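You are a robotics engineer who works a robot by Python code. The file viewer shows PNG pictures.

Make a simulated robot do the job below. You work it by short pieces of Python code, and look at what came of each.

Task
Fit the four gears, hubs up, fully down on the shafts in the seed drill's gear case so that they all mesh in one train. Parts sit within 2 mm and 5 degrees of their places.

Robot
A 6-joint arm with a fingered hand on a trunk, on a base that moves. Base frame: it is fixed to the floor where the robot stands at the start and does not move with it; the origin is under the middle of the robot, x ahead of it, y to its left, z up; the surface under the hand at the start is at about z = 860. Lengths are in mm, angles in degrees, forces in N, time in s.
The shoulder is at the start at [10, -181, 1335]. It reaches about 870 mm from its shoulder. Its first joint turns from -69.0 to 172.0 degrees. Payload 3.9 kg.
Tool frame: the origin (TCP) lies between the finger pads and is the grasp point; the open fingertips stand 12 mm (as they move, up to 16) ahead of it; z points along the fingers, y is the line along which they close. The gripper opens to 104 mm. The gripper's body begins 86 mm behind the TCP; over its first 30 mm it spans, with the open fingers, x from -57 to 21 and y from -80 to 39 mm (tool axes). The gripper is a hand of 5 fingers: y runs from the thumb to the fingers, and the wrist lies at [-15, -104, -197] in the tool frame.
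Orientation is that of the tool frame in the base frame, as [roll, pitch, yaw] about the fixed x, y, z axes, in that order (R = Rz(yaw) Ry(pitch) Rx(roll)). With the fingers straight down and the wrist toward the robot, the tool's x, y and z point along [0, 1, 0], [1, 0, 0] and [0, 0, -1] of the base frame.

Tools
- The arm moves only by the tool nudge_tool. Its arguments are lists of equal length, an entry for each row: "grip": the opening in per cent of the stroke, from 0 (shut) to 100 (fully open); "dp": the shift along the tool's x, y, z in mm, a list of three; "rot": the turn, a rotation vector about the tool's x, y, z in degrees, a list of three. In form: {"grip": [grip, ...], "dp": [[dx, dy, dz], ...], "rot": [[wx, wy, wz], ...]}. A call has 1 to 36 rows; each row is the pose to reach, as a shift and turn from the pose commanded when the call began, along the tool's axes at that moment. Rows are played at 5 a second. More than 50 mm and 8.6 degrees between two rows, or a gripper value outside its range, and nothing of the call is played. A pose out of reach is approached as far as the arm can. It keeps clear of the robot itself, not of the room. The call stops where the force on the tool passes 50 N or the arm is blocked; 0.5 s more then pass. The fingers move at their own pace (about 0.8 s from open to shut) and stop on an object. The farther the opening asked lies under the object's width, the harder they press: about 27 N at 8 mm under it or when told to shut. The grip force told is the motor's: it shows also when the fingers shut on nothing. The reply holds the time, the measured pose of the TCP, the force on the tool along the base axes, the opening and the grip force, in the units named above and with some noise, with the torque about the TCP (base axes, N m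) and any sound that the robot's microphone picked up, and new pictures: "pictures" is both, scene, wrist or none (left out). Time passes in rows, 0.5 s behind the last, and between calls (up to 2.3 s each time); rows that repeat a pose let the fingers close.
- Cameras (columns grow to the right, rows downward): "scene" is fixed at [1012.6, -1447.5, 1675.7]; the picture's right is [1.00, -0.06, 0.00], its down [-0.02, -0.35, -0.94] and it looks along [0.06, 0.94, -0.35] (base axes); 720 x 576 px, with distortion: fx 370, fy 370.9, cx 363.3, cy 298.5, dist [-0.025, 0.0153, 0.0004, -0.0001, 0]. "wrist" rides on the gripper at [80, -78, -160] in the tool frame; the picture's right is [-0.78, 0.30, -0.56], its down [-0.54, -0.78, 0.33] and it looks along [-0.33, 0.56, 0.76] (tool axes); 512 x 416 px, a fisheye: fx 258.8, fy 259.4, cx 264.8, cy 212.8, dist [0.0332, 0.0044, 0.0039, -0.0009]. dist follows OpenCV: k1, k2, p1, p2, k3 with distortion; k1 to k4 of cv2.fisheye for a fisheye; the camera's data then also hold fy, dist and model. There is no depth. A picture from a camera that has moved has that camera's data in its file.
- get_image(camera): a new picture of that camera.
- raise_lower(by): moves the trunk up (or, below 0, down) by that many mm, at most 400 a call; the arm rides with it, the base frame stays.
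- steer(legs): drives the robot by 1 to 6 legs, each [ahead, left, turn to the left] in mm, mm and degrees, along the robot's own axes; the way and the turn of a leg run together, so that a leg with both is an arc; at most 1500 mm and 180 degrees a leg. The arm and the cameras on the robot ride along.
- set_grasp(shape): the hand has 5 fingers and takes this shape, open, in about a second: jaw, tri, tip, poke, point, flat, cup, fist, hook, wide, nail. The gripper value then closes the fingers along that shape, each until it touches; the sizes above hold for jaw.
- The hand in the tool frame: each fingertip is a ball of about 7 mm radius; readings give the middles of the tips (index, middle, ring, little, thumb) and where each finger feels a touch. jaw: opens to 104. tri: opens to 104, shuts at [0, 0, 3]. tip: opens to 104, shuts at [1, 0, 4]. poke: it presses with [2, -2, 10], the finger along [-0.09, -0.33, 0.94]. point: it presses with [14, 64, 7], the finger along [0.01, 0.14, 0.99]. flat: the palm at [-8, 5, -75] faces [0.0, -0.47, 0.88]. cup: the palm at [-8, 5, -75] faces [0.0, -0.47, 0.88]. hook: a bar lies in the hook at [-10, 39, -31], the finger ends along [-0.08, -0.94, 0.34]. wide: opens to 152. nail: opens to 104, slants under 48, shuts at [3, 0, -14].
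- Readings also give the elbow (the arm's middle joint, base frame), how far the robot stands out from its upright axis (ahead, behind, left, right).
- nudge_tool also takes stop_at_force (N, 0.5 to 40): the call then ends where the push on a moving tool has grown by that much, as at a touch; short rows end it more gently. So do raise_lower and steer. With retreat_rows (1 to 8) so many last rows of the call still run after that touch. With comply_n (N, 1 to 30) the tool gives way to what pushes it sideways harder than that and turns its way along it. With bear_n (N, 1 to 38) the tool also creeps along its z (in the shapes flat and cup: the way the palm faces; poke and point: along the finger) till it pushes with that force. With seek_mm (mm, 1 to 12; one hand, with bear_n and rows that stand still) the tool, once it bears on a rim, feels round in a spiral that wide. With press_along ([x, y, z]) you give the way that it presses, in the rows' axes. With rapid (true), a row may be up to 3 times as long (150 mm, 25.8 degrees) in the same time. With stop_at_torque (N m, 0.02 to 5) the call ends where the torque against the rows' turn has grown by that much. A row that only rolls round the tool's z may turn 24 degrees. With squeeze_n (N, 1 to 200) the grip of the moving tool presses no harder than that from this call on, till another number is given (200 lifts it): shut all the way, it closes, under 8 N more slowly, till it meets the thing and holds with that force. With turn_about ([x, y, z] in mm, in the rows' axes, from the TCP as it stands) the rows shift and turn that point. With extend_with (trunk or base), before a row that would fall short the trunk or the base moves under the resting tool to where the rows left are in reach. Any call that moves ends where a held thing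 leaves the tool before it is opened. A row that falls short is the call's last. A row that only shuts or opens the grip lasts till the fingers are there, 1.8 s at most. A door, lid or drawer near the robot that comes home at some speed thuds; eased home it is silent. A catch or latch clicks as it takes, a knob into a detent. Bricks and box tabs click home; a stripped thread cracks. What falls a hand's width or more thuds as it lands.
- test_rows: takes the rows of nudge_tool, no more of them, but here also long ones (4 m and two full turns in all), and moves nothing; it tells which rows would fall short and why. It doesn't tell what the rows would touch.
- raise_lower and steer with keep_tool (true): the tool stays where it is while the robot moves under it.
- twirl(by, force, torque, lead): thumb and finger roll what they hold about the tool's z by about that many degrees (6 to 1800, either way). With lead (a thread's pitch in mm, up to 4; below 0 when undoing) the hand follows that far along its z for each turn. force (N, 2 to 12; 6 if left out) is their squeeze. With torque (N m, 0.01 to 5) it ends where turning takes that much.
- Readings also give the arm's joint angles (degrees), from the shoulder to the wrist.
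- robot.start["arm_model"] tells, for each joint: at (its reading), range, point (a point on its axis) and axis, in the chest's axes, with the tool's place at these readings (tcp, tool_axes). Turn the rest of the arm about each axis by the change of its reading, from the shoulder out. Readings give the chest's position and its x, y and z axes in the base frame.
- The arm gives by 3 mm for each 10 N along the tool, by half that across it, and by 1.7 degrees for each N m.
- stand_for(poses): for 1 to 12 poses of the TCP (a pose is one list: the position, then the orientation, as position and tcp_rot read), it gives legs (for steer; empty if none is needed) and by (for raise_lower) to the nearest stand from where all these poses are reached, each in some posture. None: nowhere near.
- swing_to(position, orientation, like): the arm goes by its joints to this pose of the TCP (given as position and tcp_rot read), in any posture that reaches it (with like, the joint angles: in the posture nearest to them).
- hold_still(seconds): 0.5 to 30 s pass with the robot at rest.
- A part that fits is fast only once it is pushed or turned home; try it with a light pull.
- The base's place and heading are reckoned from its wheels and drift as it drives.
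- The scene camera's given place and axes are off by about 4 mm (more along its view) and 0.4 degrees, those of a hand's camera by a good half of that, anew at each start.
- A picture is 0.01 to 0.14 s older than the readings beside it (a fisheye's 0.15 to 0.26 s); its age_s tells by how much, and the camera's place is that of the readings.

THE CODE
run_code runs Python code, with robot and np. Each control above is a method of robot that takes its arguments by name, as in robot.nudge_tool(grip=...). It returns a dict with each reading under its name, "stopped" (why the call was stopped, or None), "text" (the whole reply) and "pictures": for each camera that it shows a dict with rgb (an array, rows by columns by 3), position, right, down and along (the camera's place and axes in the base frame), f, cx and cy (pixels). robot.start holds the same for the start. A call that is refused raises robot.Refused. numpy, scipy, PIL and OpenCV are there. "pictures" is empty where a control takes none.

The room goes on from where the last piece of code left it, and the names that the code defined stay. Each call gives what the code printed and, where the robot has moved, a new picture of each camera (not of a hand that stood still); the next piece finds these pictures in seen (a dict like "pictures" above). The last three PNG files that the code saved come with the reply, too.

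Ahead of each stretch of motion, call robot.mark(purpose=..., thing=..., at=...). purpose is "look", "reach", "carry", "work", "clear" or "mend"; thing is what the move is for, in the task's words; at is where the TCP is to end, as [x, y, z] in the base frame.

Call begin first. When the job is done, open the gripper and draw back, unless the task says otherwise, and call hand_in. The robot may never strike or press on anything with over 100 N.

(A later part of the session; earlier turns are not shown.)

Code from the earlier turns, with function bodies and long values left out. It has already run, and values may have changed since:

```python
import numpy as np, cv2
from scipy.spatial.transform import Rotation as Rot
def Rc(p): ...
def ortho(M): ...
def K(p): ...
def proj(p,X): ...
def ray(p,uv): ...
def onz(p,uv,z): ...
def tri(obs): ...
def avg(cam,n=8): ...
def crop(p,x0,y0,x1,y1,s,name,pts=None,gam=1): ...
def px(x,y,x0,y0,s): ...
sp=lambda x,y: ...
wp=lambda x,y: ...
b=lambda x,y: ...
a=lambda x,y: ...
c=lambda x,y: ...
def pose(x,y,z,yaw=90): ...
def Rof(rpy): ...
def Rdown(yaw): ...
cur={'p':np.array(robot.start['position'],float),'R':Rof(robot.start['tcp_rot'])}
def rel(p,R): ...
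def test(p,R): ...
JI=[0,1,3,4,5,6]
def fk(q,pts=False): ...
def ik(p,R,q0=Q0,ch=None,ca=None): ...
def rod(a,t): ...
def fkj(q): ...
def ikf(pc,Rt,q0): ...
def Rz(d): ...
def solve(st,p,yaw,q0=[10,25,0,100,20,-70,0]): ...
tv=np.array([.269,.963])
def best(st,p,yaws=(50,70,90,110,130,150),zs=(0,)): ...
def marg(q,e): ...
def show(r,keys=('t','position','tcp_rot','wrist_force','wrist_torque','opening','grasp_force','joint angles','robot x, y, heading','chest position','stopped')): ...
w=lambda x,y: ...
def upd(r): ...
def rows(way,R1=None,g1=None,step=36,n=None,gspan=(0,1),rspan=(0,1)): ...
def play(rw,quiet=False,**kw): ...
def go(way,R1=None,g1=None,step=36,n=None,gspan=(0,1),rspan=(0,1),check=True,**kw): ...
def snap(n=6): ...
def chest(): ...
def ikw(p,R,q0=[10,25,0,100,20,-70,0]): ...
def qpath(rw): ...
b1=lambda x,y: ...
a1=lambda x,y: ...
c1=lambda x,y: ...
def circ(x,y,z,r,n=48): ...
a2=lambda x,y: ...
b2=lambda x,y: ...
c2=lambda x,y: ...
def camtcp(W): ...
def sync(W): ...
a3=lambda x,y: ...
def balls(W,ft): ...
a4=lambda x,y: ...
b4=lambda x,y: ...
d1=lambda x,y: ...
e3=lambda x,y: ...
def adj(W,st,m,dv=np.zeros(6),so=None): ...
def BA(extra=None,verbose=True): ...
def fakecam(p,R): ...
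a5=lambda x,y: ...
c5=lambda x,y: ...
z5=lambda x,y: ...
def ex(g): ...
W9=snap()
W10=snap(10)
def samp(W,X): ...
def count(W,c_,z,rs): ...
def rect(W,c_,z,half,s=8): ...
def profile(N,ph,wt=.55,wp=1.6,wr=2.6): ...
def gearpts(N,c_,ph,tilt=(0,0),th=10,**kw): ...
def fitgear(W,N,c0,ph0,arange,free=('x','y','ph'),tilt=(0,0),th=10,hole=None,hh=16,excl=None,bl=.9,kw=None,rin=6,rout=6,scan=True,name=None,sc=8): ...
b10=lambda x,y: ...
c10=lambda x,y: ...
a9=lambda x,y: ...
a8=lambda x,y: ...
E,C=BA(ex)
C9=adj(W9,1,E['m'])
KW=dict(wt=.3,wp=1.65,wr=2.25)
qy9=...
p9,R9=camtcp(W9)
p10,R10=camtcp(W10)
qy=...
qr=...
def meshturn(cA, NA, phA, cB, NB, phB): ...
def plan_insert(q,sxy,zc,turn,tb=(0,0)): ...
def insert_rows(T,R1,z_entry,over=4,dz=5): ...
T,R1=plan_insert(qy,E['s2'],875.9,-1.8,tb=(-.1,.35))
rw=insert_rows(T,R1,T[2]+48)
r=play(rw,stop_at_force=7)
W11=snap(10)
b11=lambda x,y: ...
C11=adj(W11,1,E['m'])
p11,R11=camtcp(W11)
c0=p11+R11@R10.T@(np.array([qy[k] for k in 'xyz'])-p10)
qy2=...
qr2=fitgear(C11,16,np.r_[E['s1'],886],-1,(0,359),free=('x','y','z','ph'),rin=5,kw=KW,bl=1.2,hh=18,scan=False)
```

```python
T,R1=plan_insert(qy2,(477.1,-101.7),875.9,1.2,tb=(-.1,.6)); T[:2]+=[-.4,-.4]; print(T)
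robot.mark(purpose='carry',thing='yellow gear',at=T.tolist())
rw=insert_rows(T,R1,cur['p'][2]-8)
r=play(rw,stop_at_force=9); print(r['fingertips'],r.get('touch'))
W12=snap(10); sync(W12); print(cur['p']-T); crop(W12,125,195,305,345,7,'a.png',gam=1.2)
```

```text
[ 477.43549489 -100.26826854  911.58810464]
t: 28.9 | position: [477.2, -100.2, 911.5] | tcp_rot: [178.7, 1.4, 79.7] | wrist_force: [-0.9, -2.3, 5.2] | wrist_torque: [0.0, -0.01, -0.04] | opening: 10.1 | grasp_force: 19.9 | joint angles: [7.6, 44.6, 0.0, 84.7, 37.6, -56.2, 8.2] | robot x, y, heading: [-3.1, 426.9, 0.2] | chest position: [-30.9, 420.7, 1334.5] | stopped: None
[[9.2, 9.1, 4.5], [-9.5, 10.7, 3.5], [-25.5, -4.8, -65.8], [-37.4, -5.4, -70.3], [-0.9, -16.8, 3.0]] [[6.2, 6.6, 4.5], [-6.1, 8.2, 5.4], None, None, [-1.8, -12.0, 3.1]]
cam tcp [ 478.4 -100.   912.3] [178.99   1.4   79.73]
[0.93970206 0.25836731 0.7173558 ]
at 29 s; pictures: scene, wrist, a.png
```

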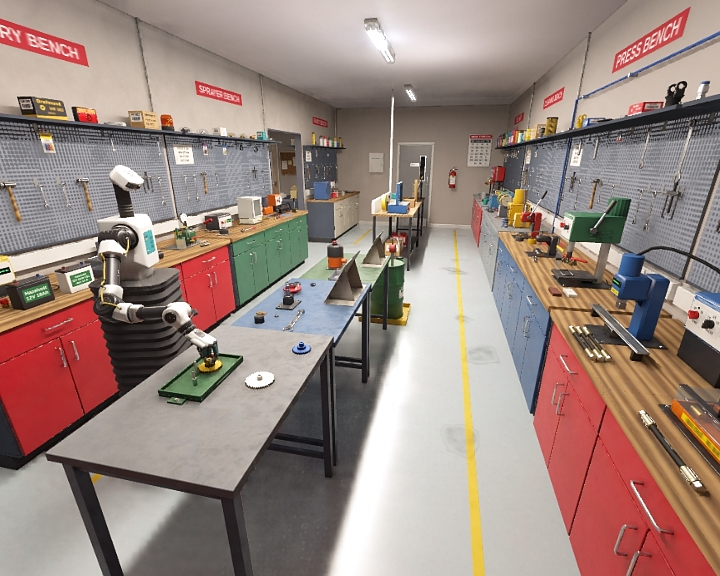

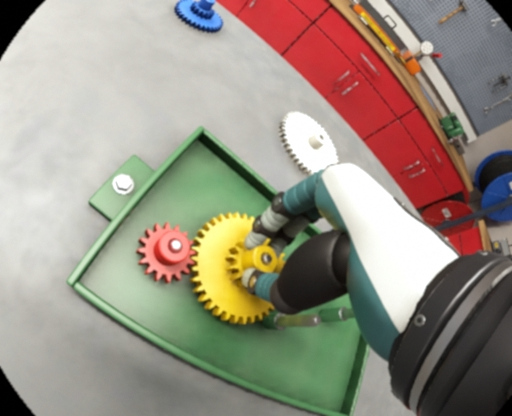

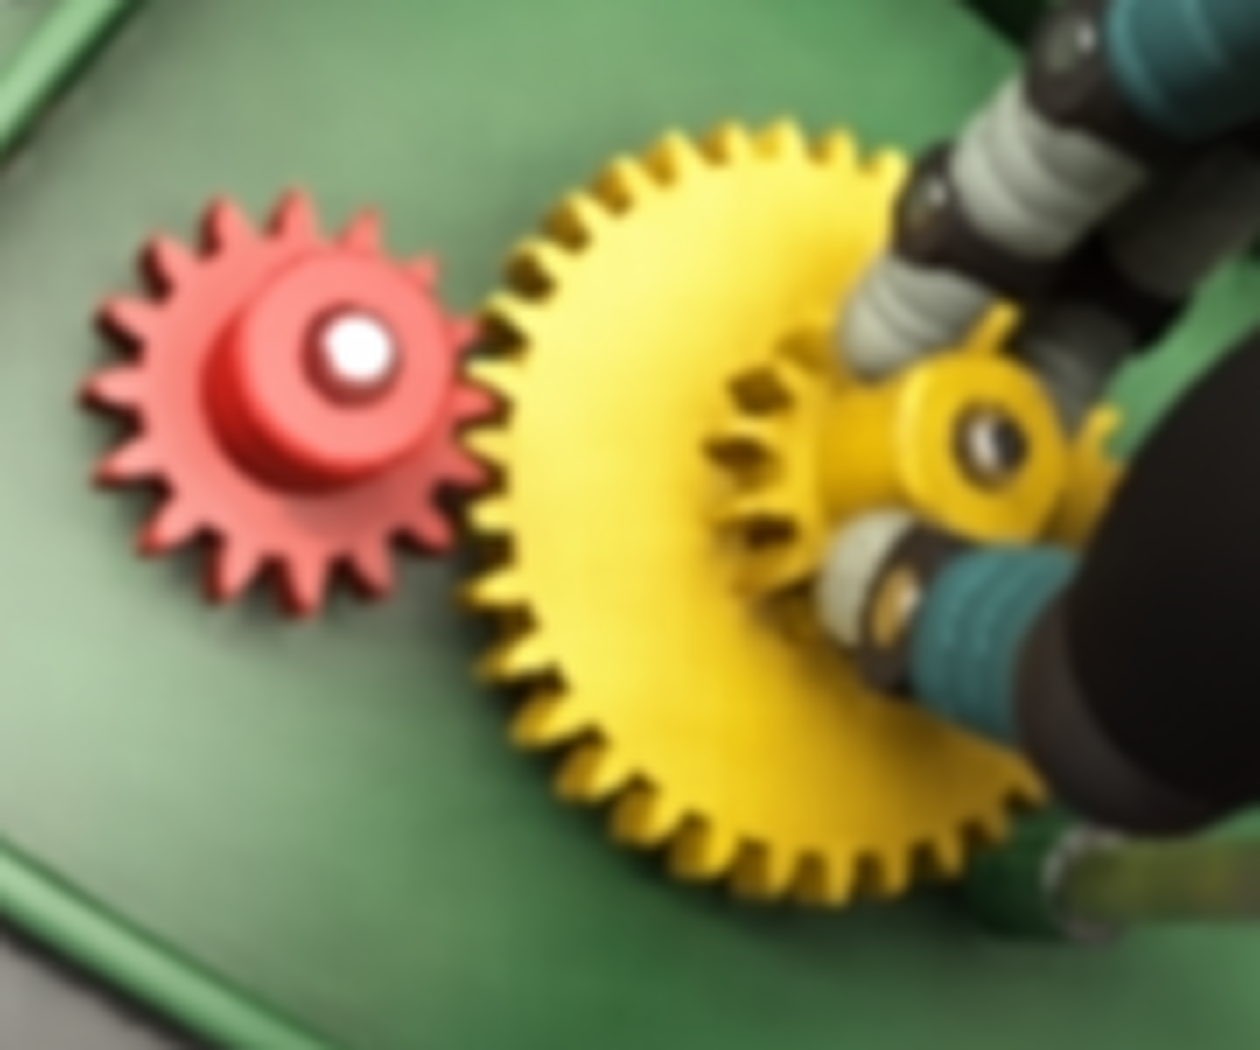

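```python
Sn=avg('scene',4); CS=adj(Sn,'S',E['ms'])
tb=onz(CS,[(47,454),(222,325),(333,337),(233,492)],858.7); print(tb.round(0))
pts=np.r_[circ(-3,427,860,200,90),circ(-3,427,860,240,90),circ(-3,427,1000,200,90)]
crop(Sn,60,230,260,420,6,'a.png',pts=proj(CS,pts),gam=.7)
# table edge in wrist views
print(onz(C['W2'],[w(0,662),w(490,935),w(750,1030),w(1160,1117)],858.7).round(0), onz(C['W1'],[w(0,720),w(180,950),w(530,1245),w(0,490),w(688,168)],858.7).round(0))
def bestq(st,p,yaws,zs):
    out=[]
    for yw in yaws:
        m=[]
        for dz_ in zs:
            pp=np.array(p)+[0,0,dz_]; q,e=solve(st,pp,yw)
            m.append(marg(q,e))
        out.append((round(min(m)),yw))
    return max(out)
GB={'blue':((832,58,895),(0,40)),'s3':((440,-145,923),(0,55)),'white':((694,-184,883),(0,60)),'s4':((457,-215,923),(0,45))}
for tt in (200,260,320,380):
    for h in (-12,-6,0,6,12,18,24,30):
        xy=tv*tt; st=(xy[0],xy[1],h,0)
        print(tt,h,[bestq(st,p,(60,75,90,105,120),zs) for n,(p,zs) in GB.items()])
```

```text
[[ 142. -540.  859.]
 [ 393.  349.  859.]
 [ 974.  181.  859.]
 [ 725. -705.  859.]]
[[ 359.  292.  859.]
 [ 310.  123.  859.]
 [ 282.   28.  859.]
 [ 207. -246.  859.]] [[354. 267. 859.]
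 [319. 145. 859.]
 [263. -48. 859.]
 [435. 342. 859.]
 [972. 192. 859.]]
200 -12 [(-112, 90), (24, 120), (-4, 75), (31, 120)]
200 -6 [(-85, 105), (23, 120), (12, 90), (32, 120)]
200 0 [(-64, 90), (17, 60), (21, 105), (24, 60)]
200 6 [(-49, 90), (12, 60), (28, 105), (-10, 60)]
200 12 [(-32, 90), (-42, 60), (36, 105), (-168, 60)]
200 18 [(-19, 75), (-127, 60), (39, 75), (-255, 120)]
200 24 [(8, 90), (-187, 60), (31, 60), (-171, 120)]
200 30 [(25, 90), (-177, 60), (13, 60), (-280, 120)]
260 -12 [(-91, 105), (31, 120), (-7, 60), (38, 105)]
260 -6 [(-65, 90), (22, 105), (15, 75), (30, 75)]
260 0 [(-50, 90), (16, 60), (24, 90), (10, 60)]
260 6 [(-34, 90), (-78, 60), (32, 90), (-92, 120)]
260 12 [(-17, 90), (-234, 60), (38, 90), (-92, 105)]
260 18 [(6, 90), (-156, 120), (35, 60), (-183, 105)]
260 24 [(25, 90), (-360, 105), (20, 60), (-298, 120)]
260 30 [(33, 105), (-395, 60), (-6, 120), (-393, 105)]
320 -12 [(-72, 90), (29, 120), (-20, 75), (37, 60)]
320 -6 [(-54, 75), (22, 60), (8, 60), (23, 60)]
320 0 [(-39, 75), (-44, 120), (24, 75), (-6, 120)]
320 6 [(-23, 75), (-137, 60), (35, 75), (-97, 120)]
320 12 [(-3, 75), (-186, 120), (38, 60), (-194, 120)]
320 18 [(20, 90), (-210, 120), (26, 60), (-229, 120)]
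320 24 [(31, 90), (-247, 105), (11, 120), (-315, 120)]
320 30 [(39, 90), (-348, 60), (-2, 120), (-363, 90)]
380 -12 [(-63, 75), (30, 60), (-29, 60), (32, 60)]
380 -6 [(-48, 75), (-16, 120), (-12, 60), (14, 120)]
380 0 [(-32, 75), (-52, 120), (12, 60), (-15, 120)]
380 6 [(-14, 75), (-114, 105), (27, 60), (-59, 120)]
380 12 [(9, 75), (-161, 105), (32, 60), (-122, 120)]
380 18 [(26, 75), (-236, 120), (20, 60), (-210, 105)]
380 24 [(36, 90), (-393, 90), (7, 105), (-196, 75)]
380 30 [(40, 60), (-457, 90), (-5, 105), (-212, 90)]
at 29 s; pictures: a.png
```

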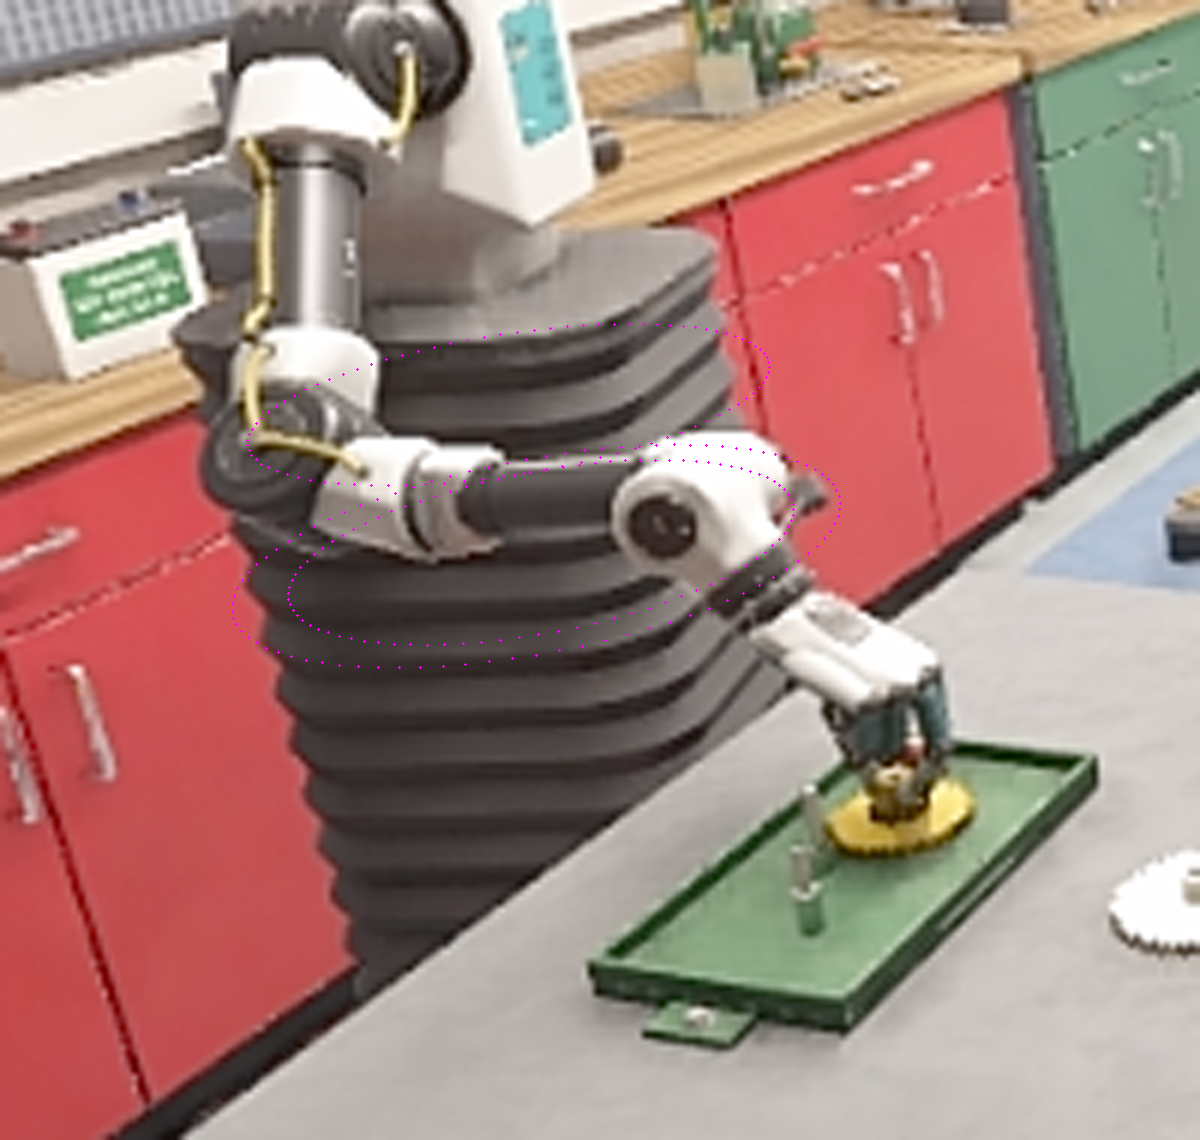

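```python
print('bellows top',(onz(CS,[px(x,y,60,230,6) for x,y in [(175,325),(400,342),(560,322),(640,290),(715,250),(660,228)]],1080)-[-3,427,0]).round(0).tolist())
robot.mark(purpose='clear',thing='yellow gear',at=[500,-85,980])
r=play(dict(grip=[48],dp=[[0,0,-1]],rot=[[0,0,0]]))
p0=cur['p'].copy()
r=go([p0+[0,0,28],(502,-85,980)],Rdown(76),48,step=30)
W13=snap(10); sync(W13); crop(W13,100,180,340,360,5,'a.png',gam=1.2)
robot.mark(purpose='reach',thing='blue gear',at=[832,58,895])
r=robot.steer(legs=[[24,-187,26]]); upd(r); print(r['text'])
W14=snap(); sync(W14); crop(W14,0,0,512,416,3,'b.png')
```

```text
bellows top [[-254.0, -30.0, 1080.0], [-41.0, -85.0, 1080.0], [67.0, -38.0, 1080.0], [96.0, 50.0, 1080.0], [113.0, 172.0, 1080.0], [30.0, 250.0, 1080.0]]
t: 29.6 | position: [477.4, -100.2, 911.2] | tcp_rot: [179.2, 1.3, 79.7] | wrist_force: [-0.4, 0.6, 1.8] | wrist_torque: [0.02, -0.07, 0.02] | opening: 20.0 | grasp_force: 0.0 | joint angles: [7.4, 44.7, 0.0, 84.7, 37.8, -56.1, 8.2] | robot x, y, heading: [-3.0, 426.9, 0.2] | chest position: [-30.1, 421.2, 1333.8] | stopped: None
t: 31.1 | position: [501.8, -85.6, 980.0] | tcp_rot: [179.9, -0.2, 75.8] | wrist_force: [0.0, -0.4, 0.2] | wrist_torque: [0.01, 0.01, -0.01] | opening: 50.1 | grasp_force: 0.0 | joint angles: [14.7, 45.1, 0.0, 89.5, 35.9, -68.2, 14.7] | robot x, y, heading: [-3.0, 426.9, 0.2] | chest position: [-29.3, 420.6, 1334.9] | stopped: None
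cam tcp [502.3 -85.5 979.4] [179.96  -0.16  75.84]
t: 33.0
position: [737.9, 9.8, 981.7]
tcp_rot: [179.9, 0.0, 101.6]
wrist_force: [0.1, 0.7, 0.4]
wrist_torque: [0.0, 0.0, 0.0]
opening: 50.1
grasp_force: 0.1
shape: tri
fingertips: [[9.0, 32.0, 4.0], [-9.2, 32.4, 4.0], [-25.6, -6.5, -54.7], [-35.9, -9.4, -62.0], [-0.2, -33.7, 2.6]]
joint angles: [14.6, 45.0, 0.0, 90.0, 35.7, -68.4, 14.9]
elbow: [336.9, -78.0, 1114.7]
trunk travel left (down, up): [-437.0, 20.0]
robot x, y, heading: [67.1, 251.4, 25.8]
stands out: [564.0, 296.0, 292.0, 577.0]
chest position: [41.4, 235.7, 1334.5]
chest axes: [[0.8993, 0.4372, -0.0018], [-0.4372, 0.8993, 0.002], [0.0025, -0.001, 1.0]]
cam tcp [739.8   9.4 981.5] [179.9   -0.11 101.67]
at 33 s; pictures: scene, wrist, a.png, b.png
```

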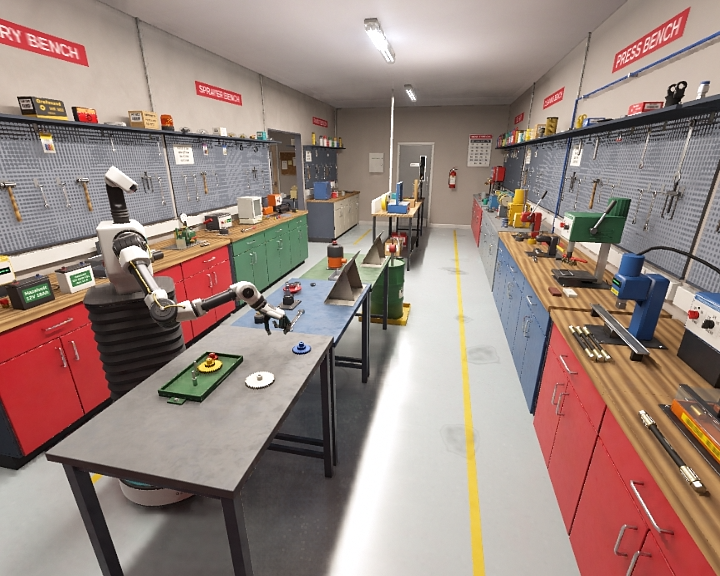

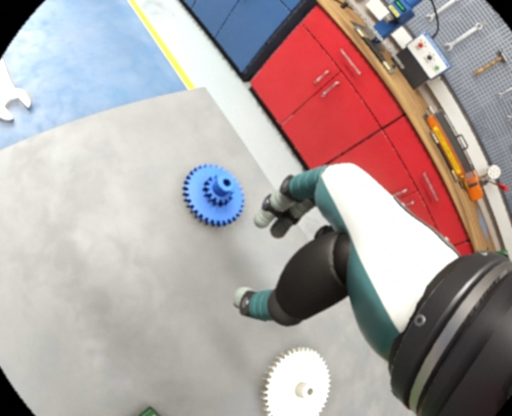

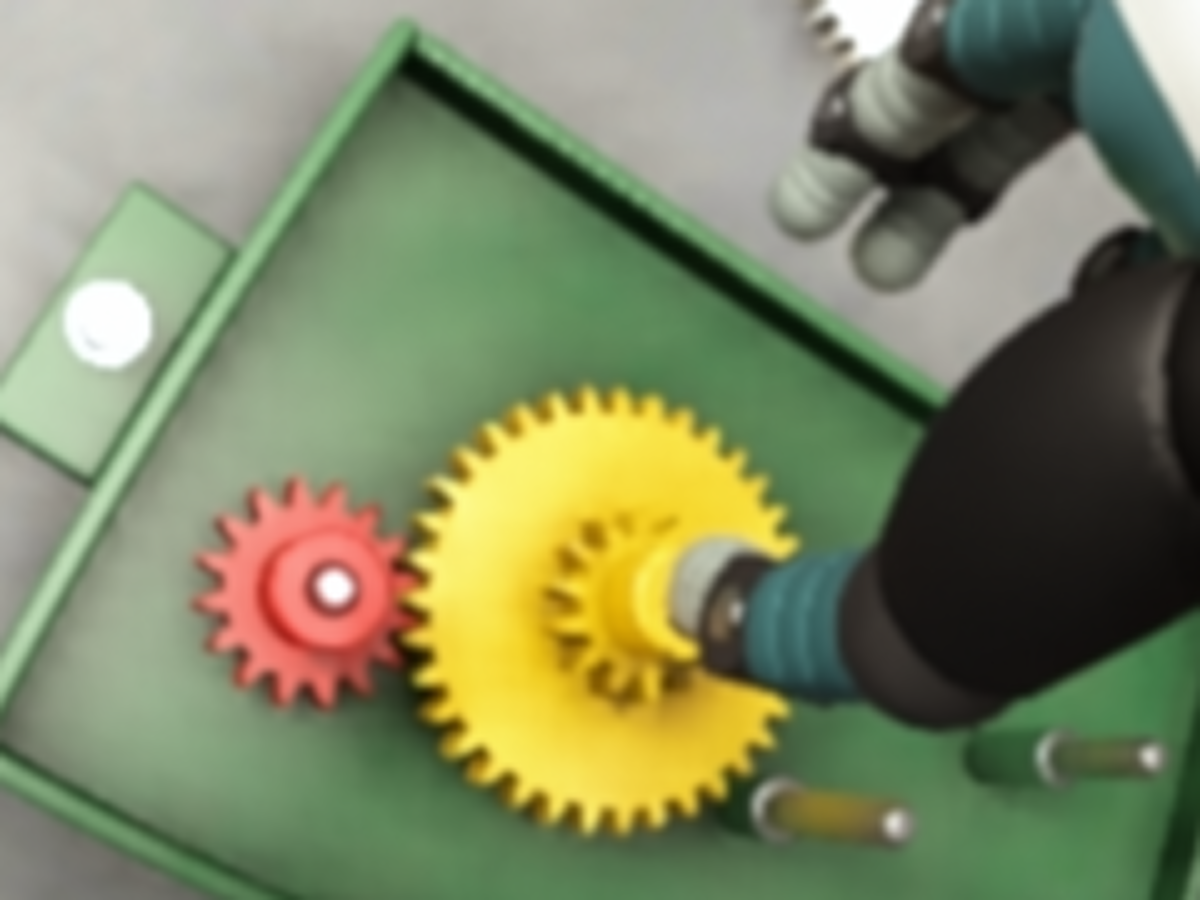

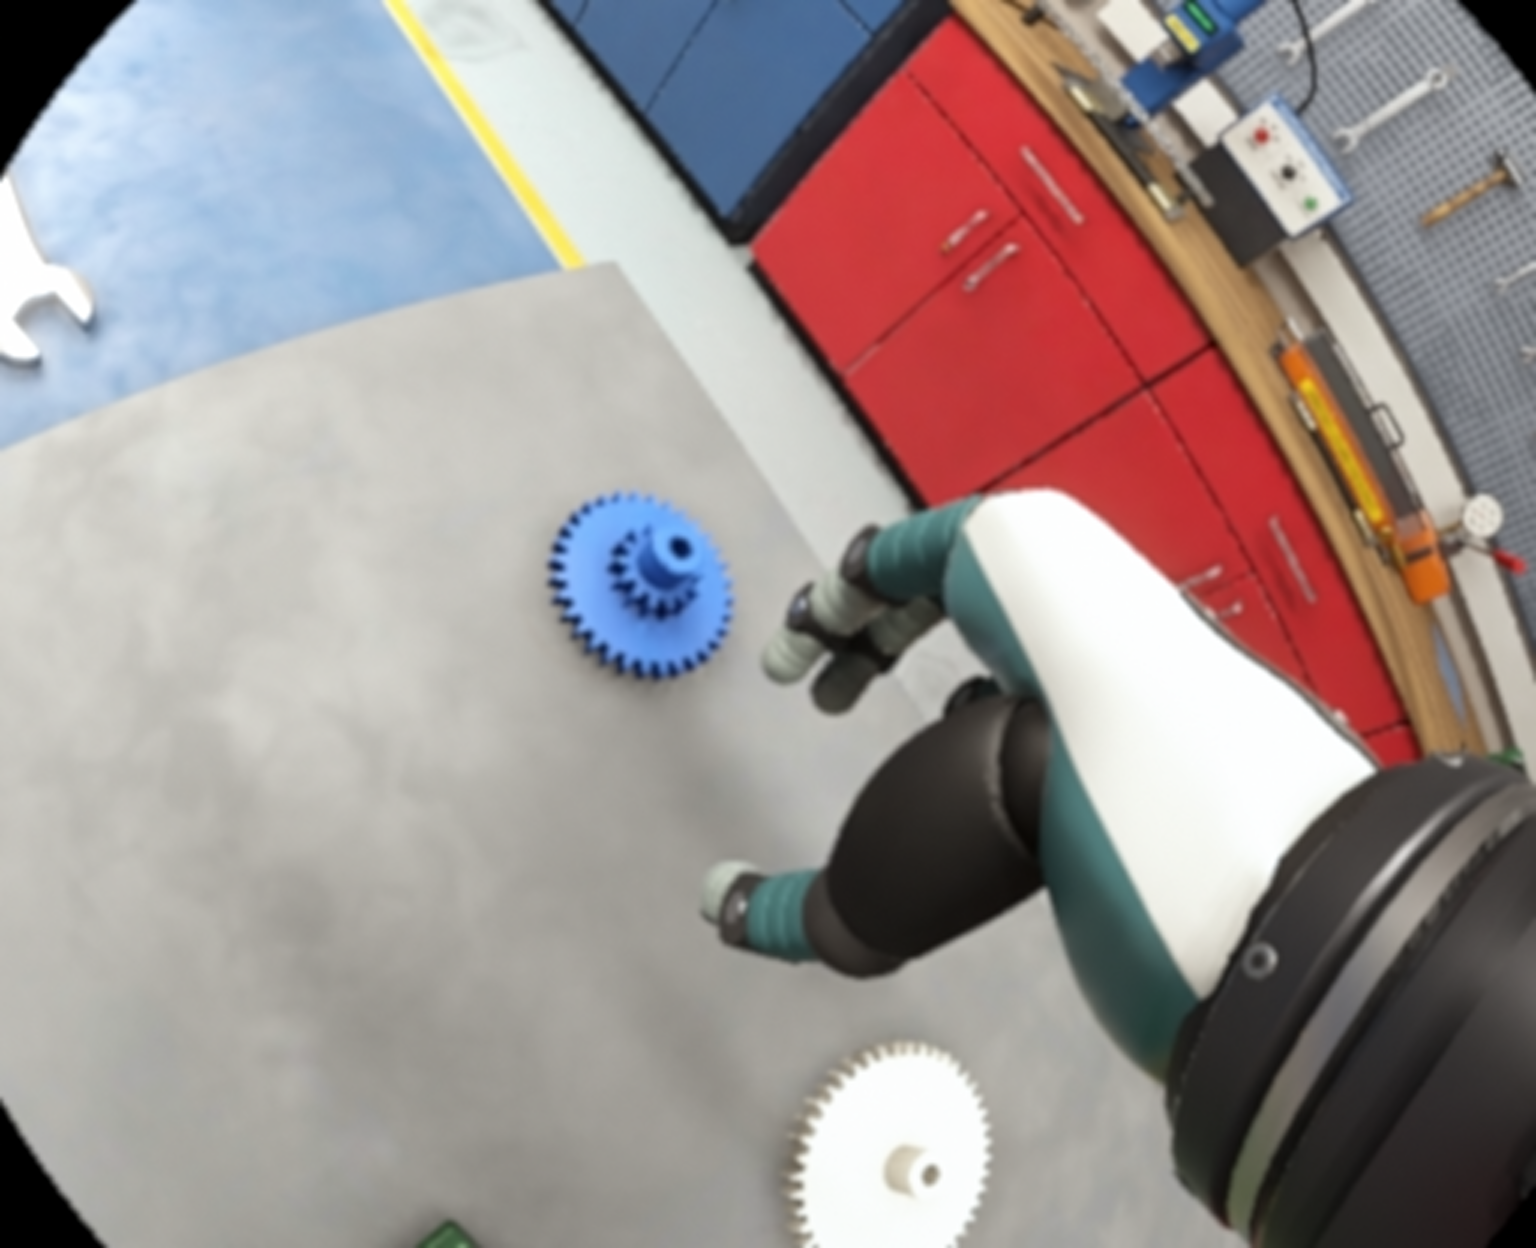

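```python
C14=adj(W14,2,E['m'])
B=onz(C14,w(680,547),898.6)[0]; print(B,onz(C14,w(930,1174),886.6),onz(C14,w(450,1220),885.2))
print(count(C14,B,868.6,range(37,44)),count(C14,B,880.6,range(15,20)))
qb=fitgear(C14,32,B-[0,0,30],0,(0,359),free=('x','y','z','ph'),hole=w(680,547),hh=30,kw=KW,bl=1.1,name='a.png',sc=12)
RB=Rdown(97); BG=np.array([qb['x'],qb['y'],894.6])-RB[:,1]*.5; print(BG,ikw(BG,RB))
robot.mark(purpose='reach',thing='blue gear',at=BG.tolist())
r=go([BG+[-25,-12,52],BG+[0,0,22],BG],RB,48,step=32)
W15=snap(); sync(W15); print(cur['p']-BG); crop(W15,175,195,305,330,8,'b.png',gam=.8)
```

```text
[833.97984571  63.40797437 898.6       ] [[ 694.37562691 -181.03096026  886.6       ]] [[595.10043708 -13.87081603 885.2       ]]
[(37, 32, 28), (38, 32, 53), (39, 32, 73), (40, 32, 80), (41, 32, 71), (42, 32, 54), (43, 32, 35)] [(15, 14, 39), (16, 14, 56), (17, 14, 63), (18, 14, 58), (19, 14, 47)]
{'x': 833.41, 'y': 63.23, 'z': 868.93, 'ph': 1.71, 'tx': 0.0, 'ty': 0.0, 'wt': 0.3, 'wp': 1.65, 'wr': 2.25, 'bl': 1.1, 'th': 10.0} rms 6.1
[832.91326821  63.17373187 894.6       ] (array([ 45.04329301,  24.73620368,   0.        ,  37.55292692,  17.8015775 , -48.50406759,  -0.6951061 ]), np.float64(0.22531880941921106))
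t: 35.7 | position: [833.8, 61.7, 892.3] | tcp_rot: [-179.8, 0.0, 97.0] | wrist_force: [-0.4, -0.2, 0.2] | wrist_torque: [-0.03, -0.01, 0.01] | opening: 50.1 | grasp_force: 0.1 | joint angles: [43.9, 24.7, 0.0, 40.0, 17.4, -49.9, 0.2] | robot x, y, heading: [67.1, 251.4, 25.8] | chest position: [43.3, 234.5, 1334.1] | stopped: None
cam tcp [833.   61.9 890.7] [-179.66   -0.1    97.11]
[ 0.09066634 -1.2496722  -3.90709268]
at 36 s; pictures: scene, wrist, a.png, b.png
```

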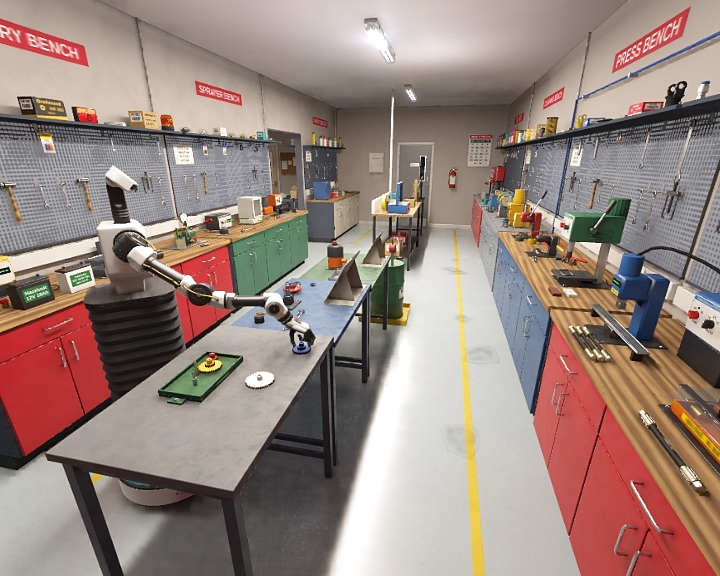

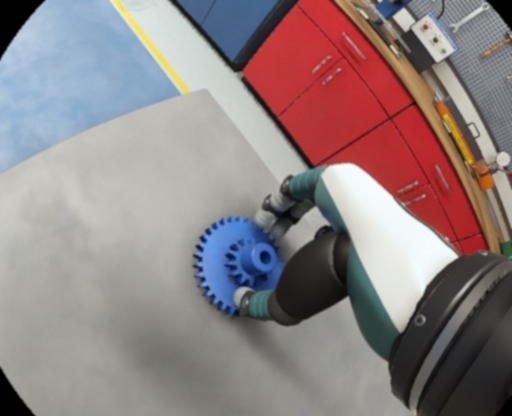

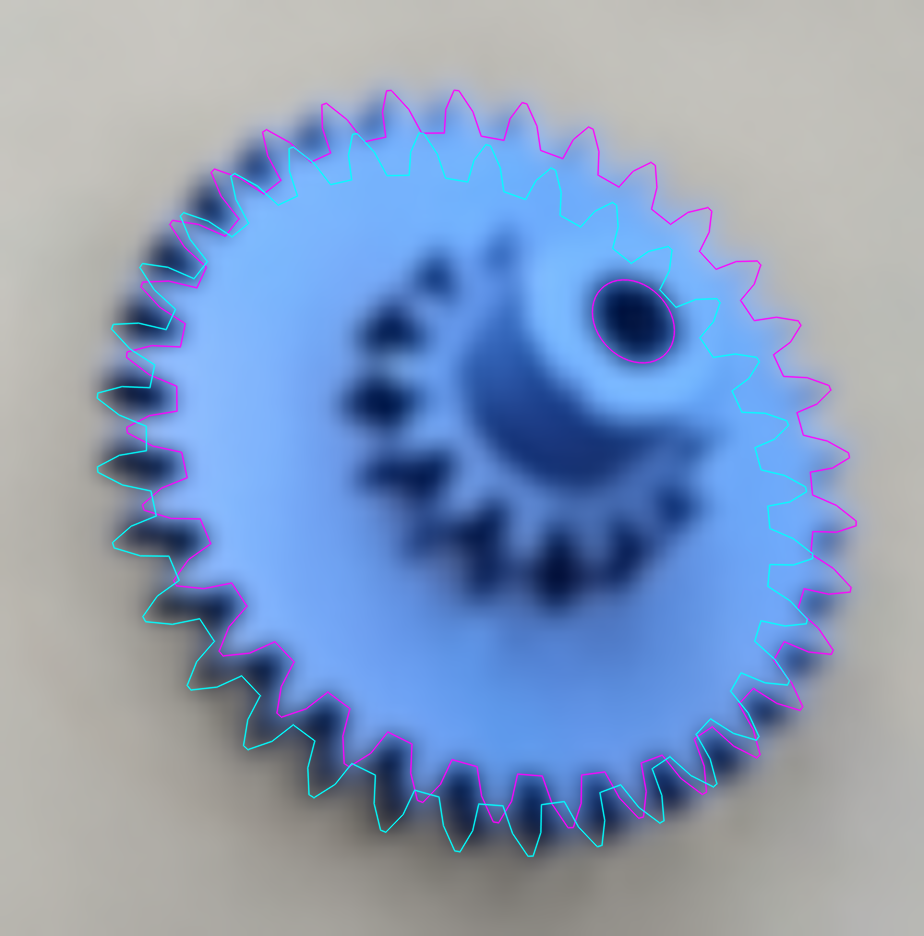

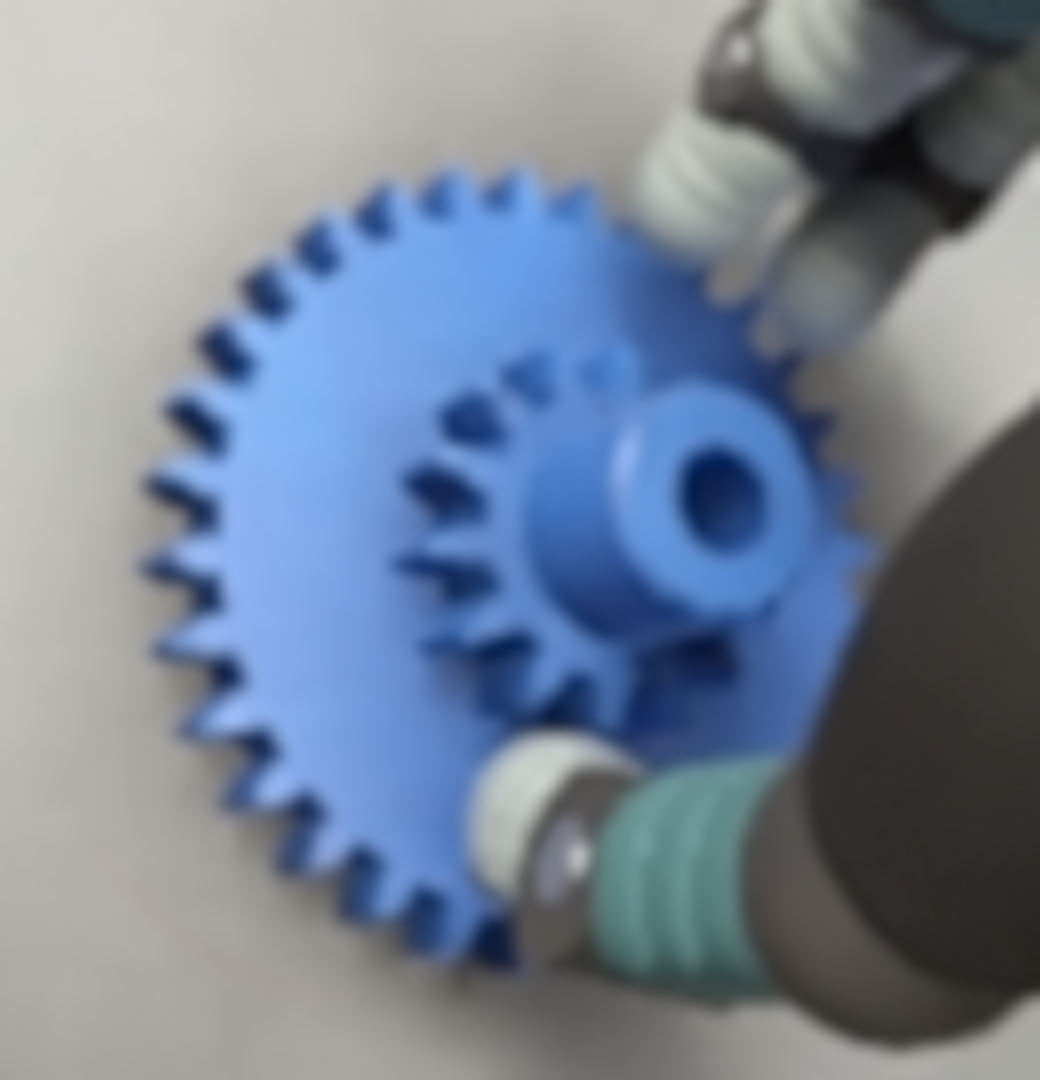

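```python
C15=adj(W15,2,E['m']); p15,R15=camtcp(W15)
qb15=fitgear(C15,32,(833.4,63.2,868.9),1.7,(25,165),free=('x','y','z','ph'),hole=a9(724,500),hh=30,kw=KW,bl=1.1,scan=False)
v=R15.T@(np.array([qb15[k] for k in 'xyz'])-p15); print(v)
d=np.clip([v[0]+.3,v[1]-.3,v[2]-25.5],-3.5,3.5); print(d)
robot.mark(purpose='reach',thing='blue gear',at=(cur['p']+cur['R']@d).tolist())
r=play(dict(grip=[40,0],dp=[d.tolist()]*2,rot=[[0,0,0]]*2),squeeze_n=20); print(r['fingertips'],r.get('touch'))
W16=snap(); sync(W16); crop(W16,175,195,305,330,8,'a.png',gam=.8)
stC=(67,251,-4,0)
for yw in (75,90,105,120):
    print(yw,[solve(stC,p,yw)[0][JI].round().tolist() for p in [(440,-145,923),(440,-145,980),(694,-184,883),(457,-215,970)]])
hb=np.array([67,251,0])+Rz(30)@(np.array([440,-135,982])-[67,251,0]); print(hb,ikw(hb,Rdown(120)))
```

```text
{'x': 832.45, 'y': 62.08, 'z': 867.34, 'ph': 1.76, 'tx': 0.0, 'ty': 0.0, 'wt': 0.3, 'wp': 1.65, 'wr': 2.25, 'bl': 1.1, 'th': 10.0} rms 8.2
[ 0.18133916 -0.39367308 23.3585032 ]
[ 0.48133916 -0.69367308 -2.1414968 ]
t: 38.2 | position: [833.0, 61.0, 896.5] | tcp_rot: [-179.8, 0.0, 97.0] | wrist_force: [0.3, -0.9, -0.1] | wrist_torque: [0.02, 0.02, -0.02] | opening: 10.0 | grasp_force: 13.2 | joint angles: [43.5, 24.9, 0.0, 41.4, 17.4, -50.8, 0.6] | robot x, y, heading: [67.1, 251.4, 25.8] | chest position: [43.0, 234.4, 1334.1] | stopped: None
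[[9.4, 5.7, 4.2], [-8.5, 7.4, 4.3], [-24.9, -6.5, -56.5], [-36.2, -7.4, -64.1], [-0.2, -22.8, 2.9]] [[6.8, 1.4, 5.0], [-6.3, 1.7, 3.6], None, None, [0.1, -16.9, 2.5]]
cam tcp [832.3  61.2 894.9] [-179.69   -0.16   97.05]
75 [[-12.0, 36.0, 118.0, 18.0, -68.0, 29.0], [-12.0, 46.0, 126.0, 24.0, -73.0, 37.0], [48.0, 14.0, 35.0, 10.0, -47.0, -0.0], [-12.0, 57.0, 114.0, 34.0, -60.0, 37.0]]
90 [[-14.0, 44.0, 118.0, 33.0, -60.0, 17.0], [-17.0, 59.0, 125.0, 38.0, -59.0, 30.0], [54.0, 16.0, 26.0, 25.0, -47.0, -26.0], [-15.0, 65.0, 112.0, 49.0, -49.0, 21.0]]
105 [[-14.0, 51.0, 115.0, 49.0, -55.0, 0.0], [-19.0, 68.0, 122.0, 54.0, -48.0, 14.0], [56.0, 18.0, 24.0, 36.0, -53.0, -46.0], [-13.0, 68.0, 108.0, 67.0, -47.0, -3.0]]
120 [[-11.0, 54.0, 111.0, 65.0, -57.0, -20.0], [-15.0, 70.0, 118.0, 72.0, -49.0, -11.0], [55.0, 20.0, 28.0, 42.0, -64.0, -61.0], [-6.0, 66.0, 103.0, 82.0, -56.0, -28.0]]
[583.02747561 103.21419414 982.        ] (array([-14.38045128,  55.09986217,   0.        , 125.45714277,  36.83809653, -63.21043807,  27.51763584]), np.float64(0.010337772920423675))
at 38 s; pictures: scene, wrist, a.png
```

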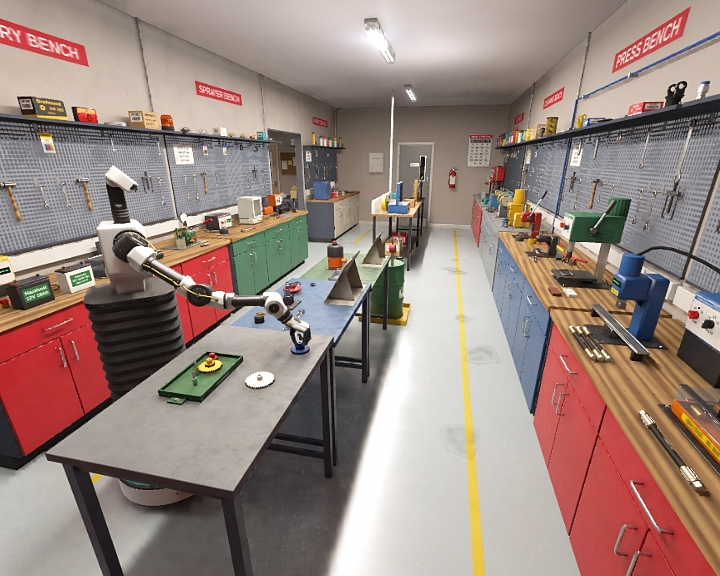

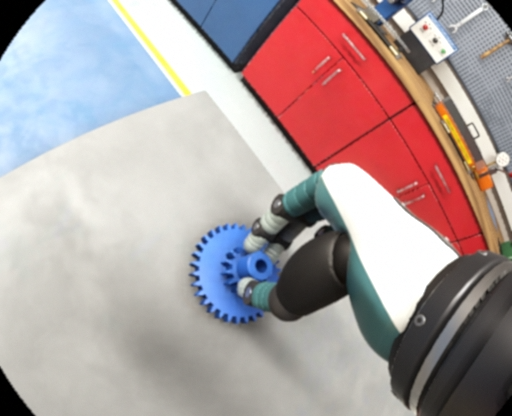

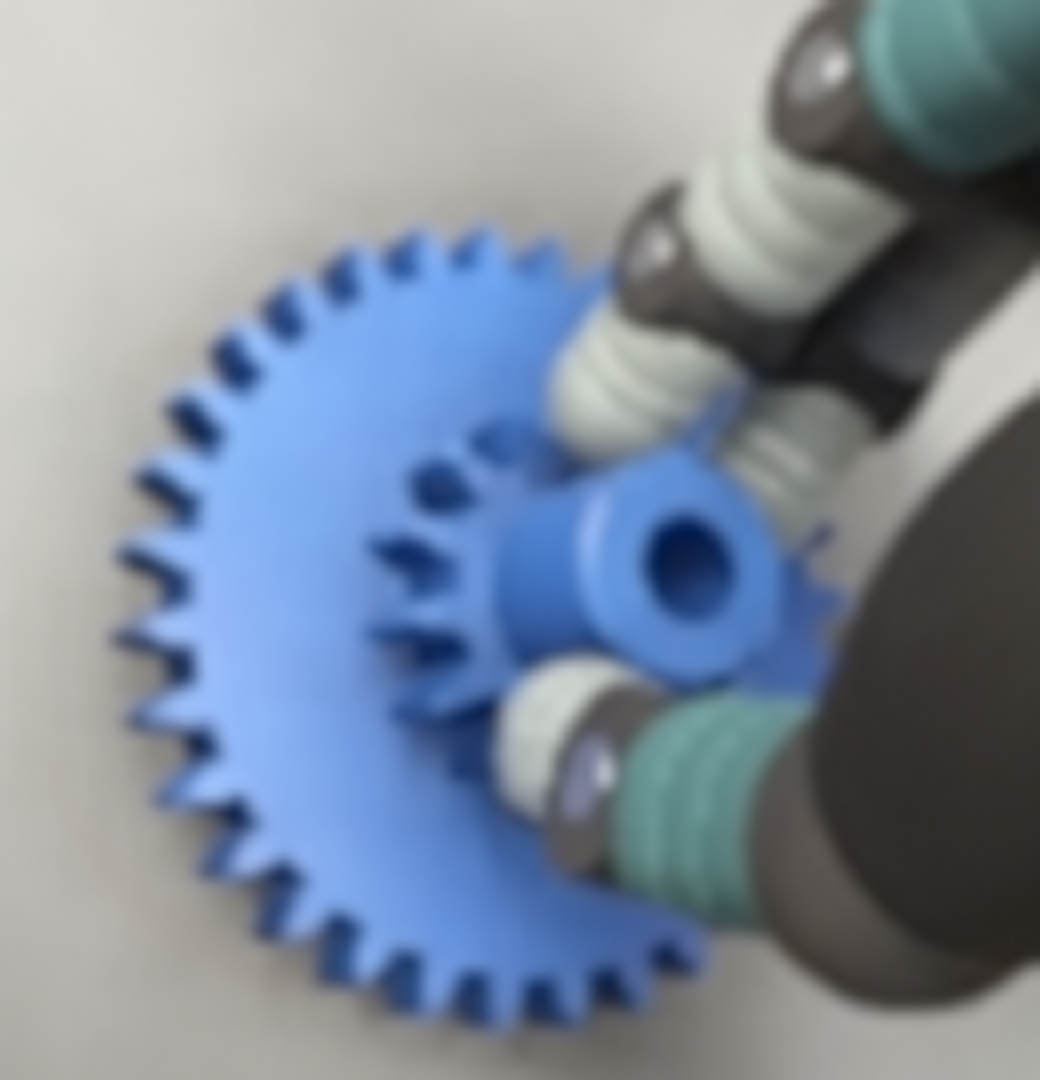

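```python
robot.mark(purpose='carry',thing='blue gear',at=[446,-140,982])
hb=np.array([67,251,0])+Rz(30)@(np.array([447,-142,982])-[67,251,0])
p0=cur['p'].copy()
r=go([p0+[-2,0,22],p0+[-70,10,70],hb],Rdown(110),0,step=38,rspan=(.1,1)); print(r['fingertips'],r.get('touch'))
W17=snap(6); sync(W17)
assert r['grasp_force']>10 and r['opening']>6 and cur['p'][2]>977
r=robot.steer(legs=[[0,0,-30]]); upd(r); show(r); print(r['fingertips'],r.get('touch'))
W18=snap(10); sync(W18); crop(W18,60,100,360,416,4,'a.png'); crop(W18,120,170,305,345,7,'b.png',gam=.9)
```

```text
t: 40.8 | position: [588.8, 100.9, 982.7] | tcp_rot: [179.4, 0.1, 109.7] | wrist_force: [0.7, -0.1, -1.1] | wrist_torque: [0.0, 0.01, 0.02] | opening: 8.5 | grasp_force: 20.2 | joint angles: [-9.8, 45.4, 0.0, 125.7, 26.8, -73.2, 32.0] | robot x, y, heading: [67.1, 251.4, 25.8] | chest position: [40.8, 235.0, 1333.4] | stopped: None
[[6.8, 4.2, 4.8], [-11.4, 7.4, 3.1], [-24.6, -3.6, -66.7], [-37.1, -5.3, -69.7], [1.4, -20.4, 3.2]] [[4.5, 2.1, 3.1], [-7.9, 3.4, 2.8], None, None, [0.0, -15.1, 2.9]]
cam tcp [589.4 100.2 982.7] [179.38   0.01 109.58]
t: 42.8 | position: [443.1, -140.4, 981.4] | tcp_rot: [179.5, -0.1, 79.6] | wrist_force: [0.3, 0.5, -0.2] | wrist_torque: [-0.01, 0.0, 0.03] | opening: 8.1 | grasp_force: 19.7 | joint angles: [-9.8, 45.3, 0.0, 125.7, 26.9, -73.3, 31.9] | robot x, y, heading: [66.0, 250.0, -3.9] | chest position: [36.1, 247.6, 1334.3] | stopped: None
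[[6.8, 4.2, 4.8], [-11.3, 8.8, 3.3], [-24.6, -3.6, -66.7], [-37.1, -5.3, -69.7], [-2.2, -20.0, 2.7]] [[4.6, 1.9, 4.2], [-9.4, 5.0, 4.2], None, None, [-2.0, -14.2, 2.5]]
cam tcp [ 444.1 -140.3  980.6] [179.6   -0.05  79.56]
at 43 s; pictures: scene, wrist, a.png, b.png
```

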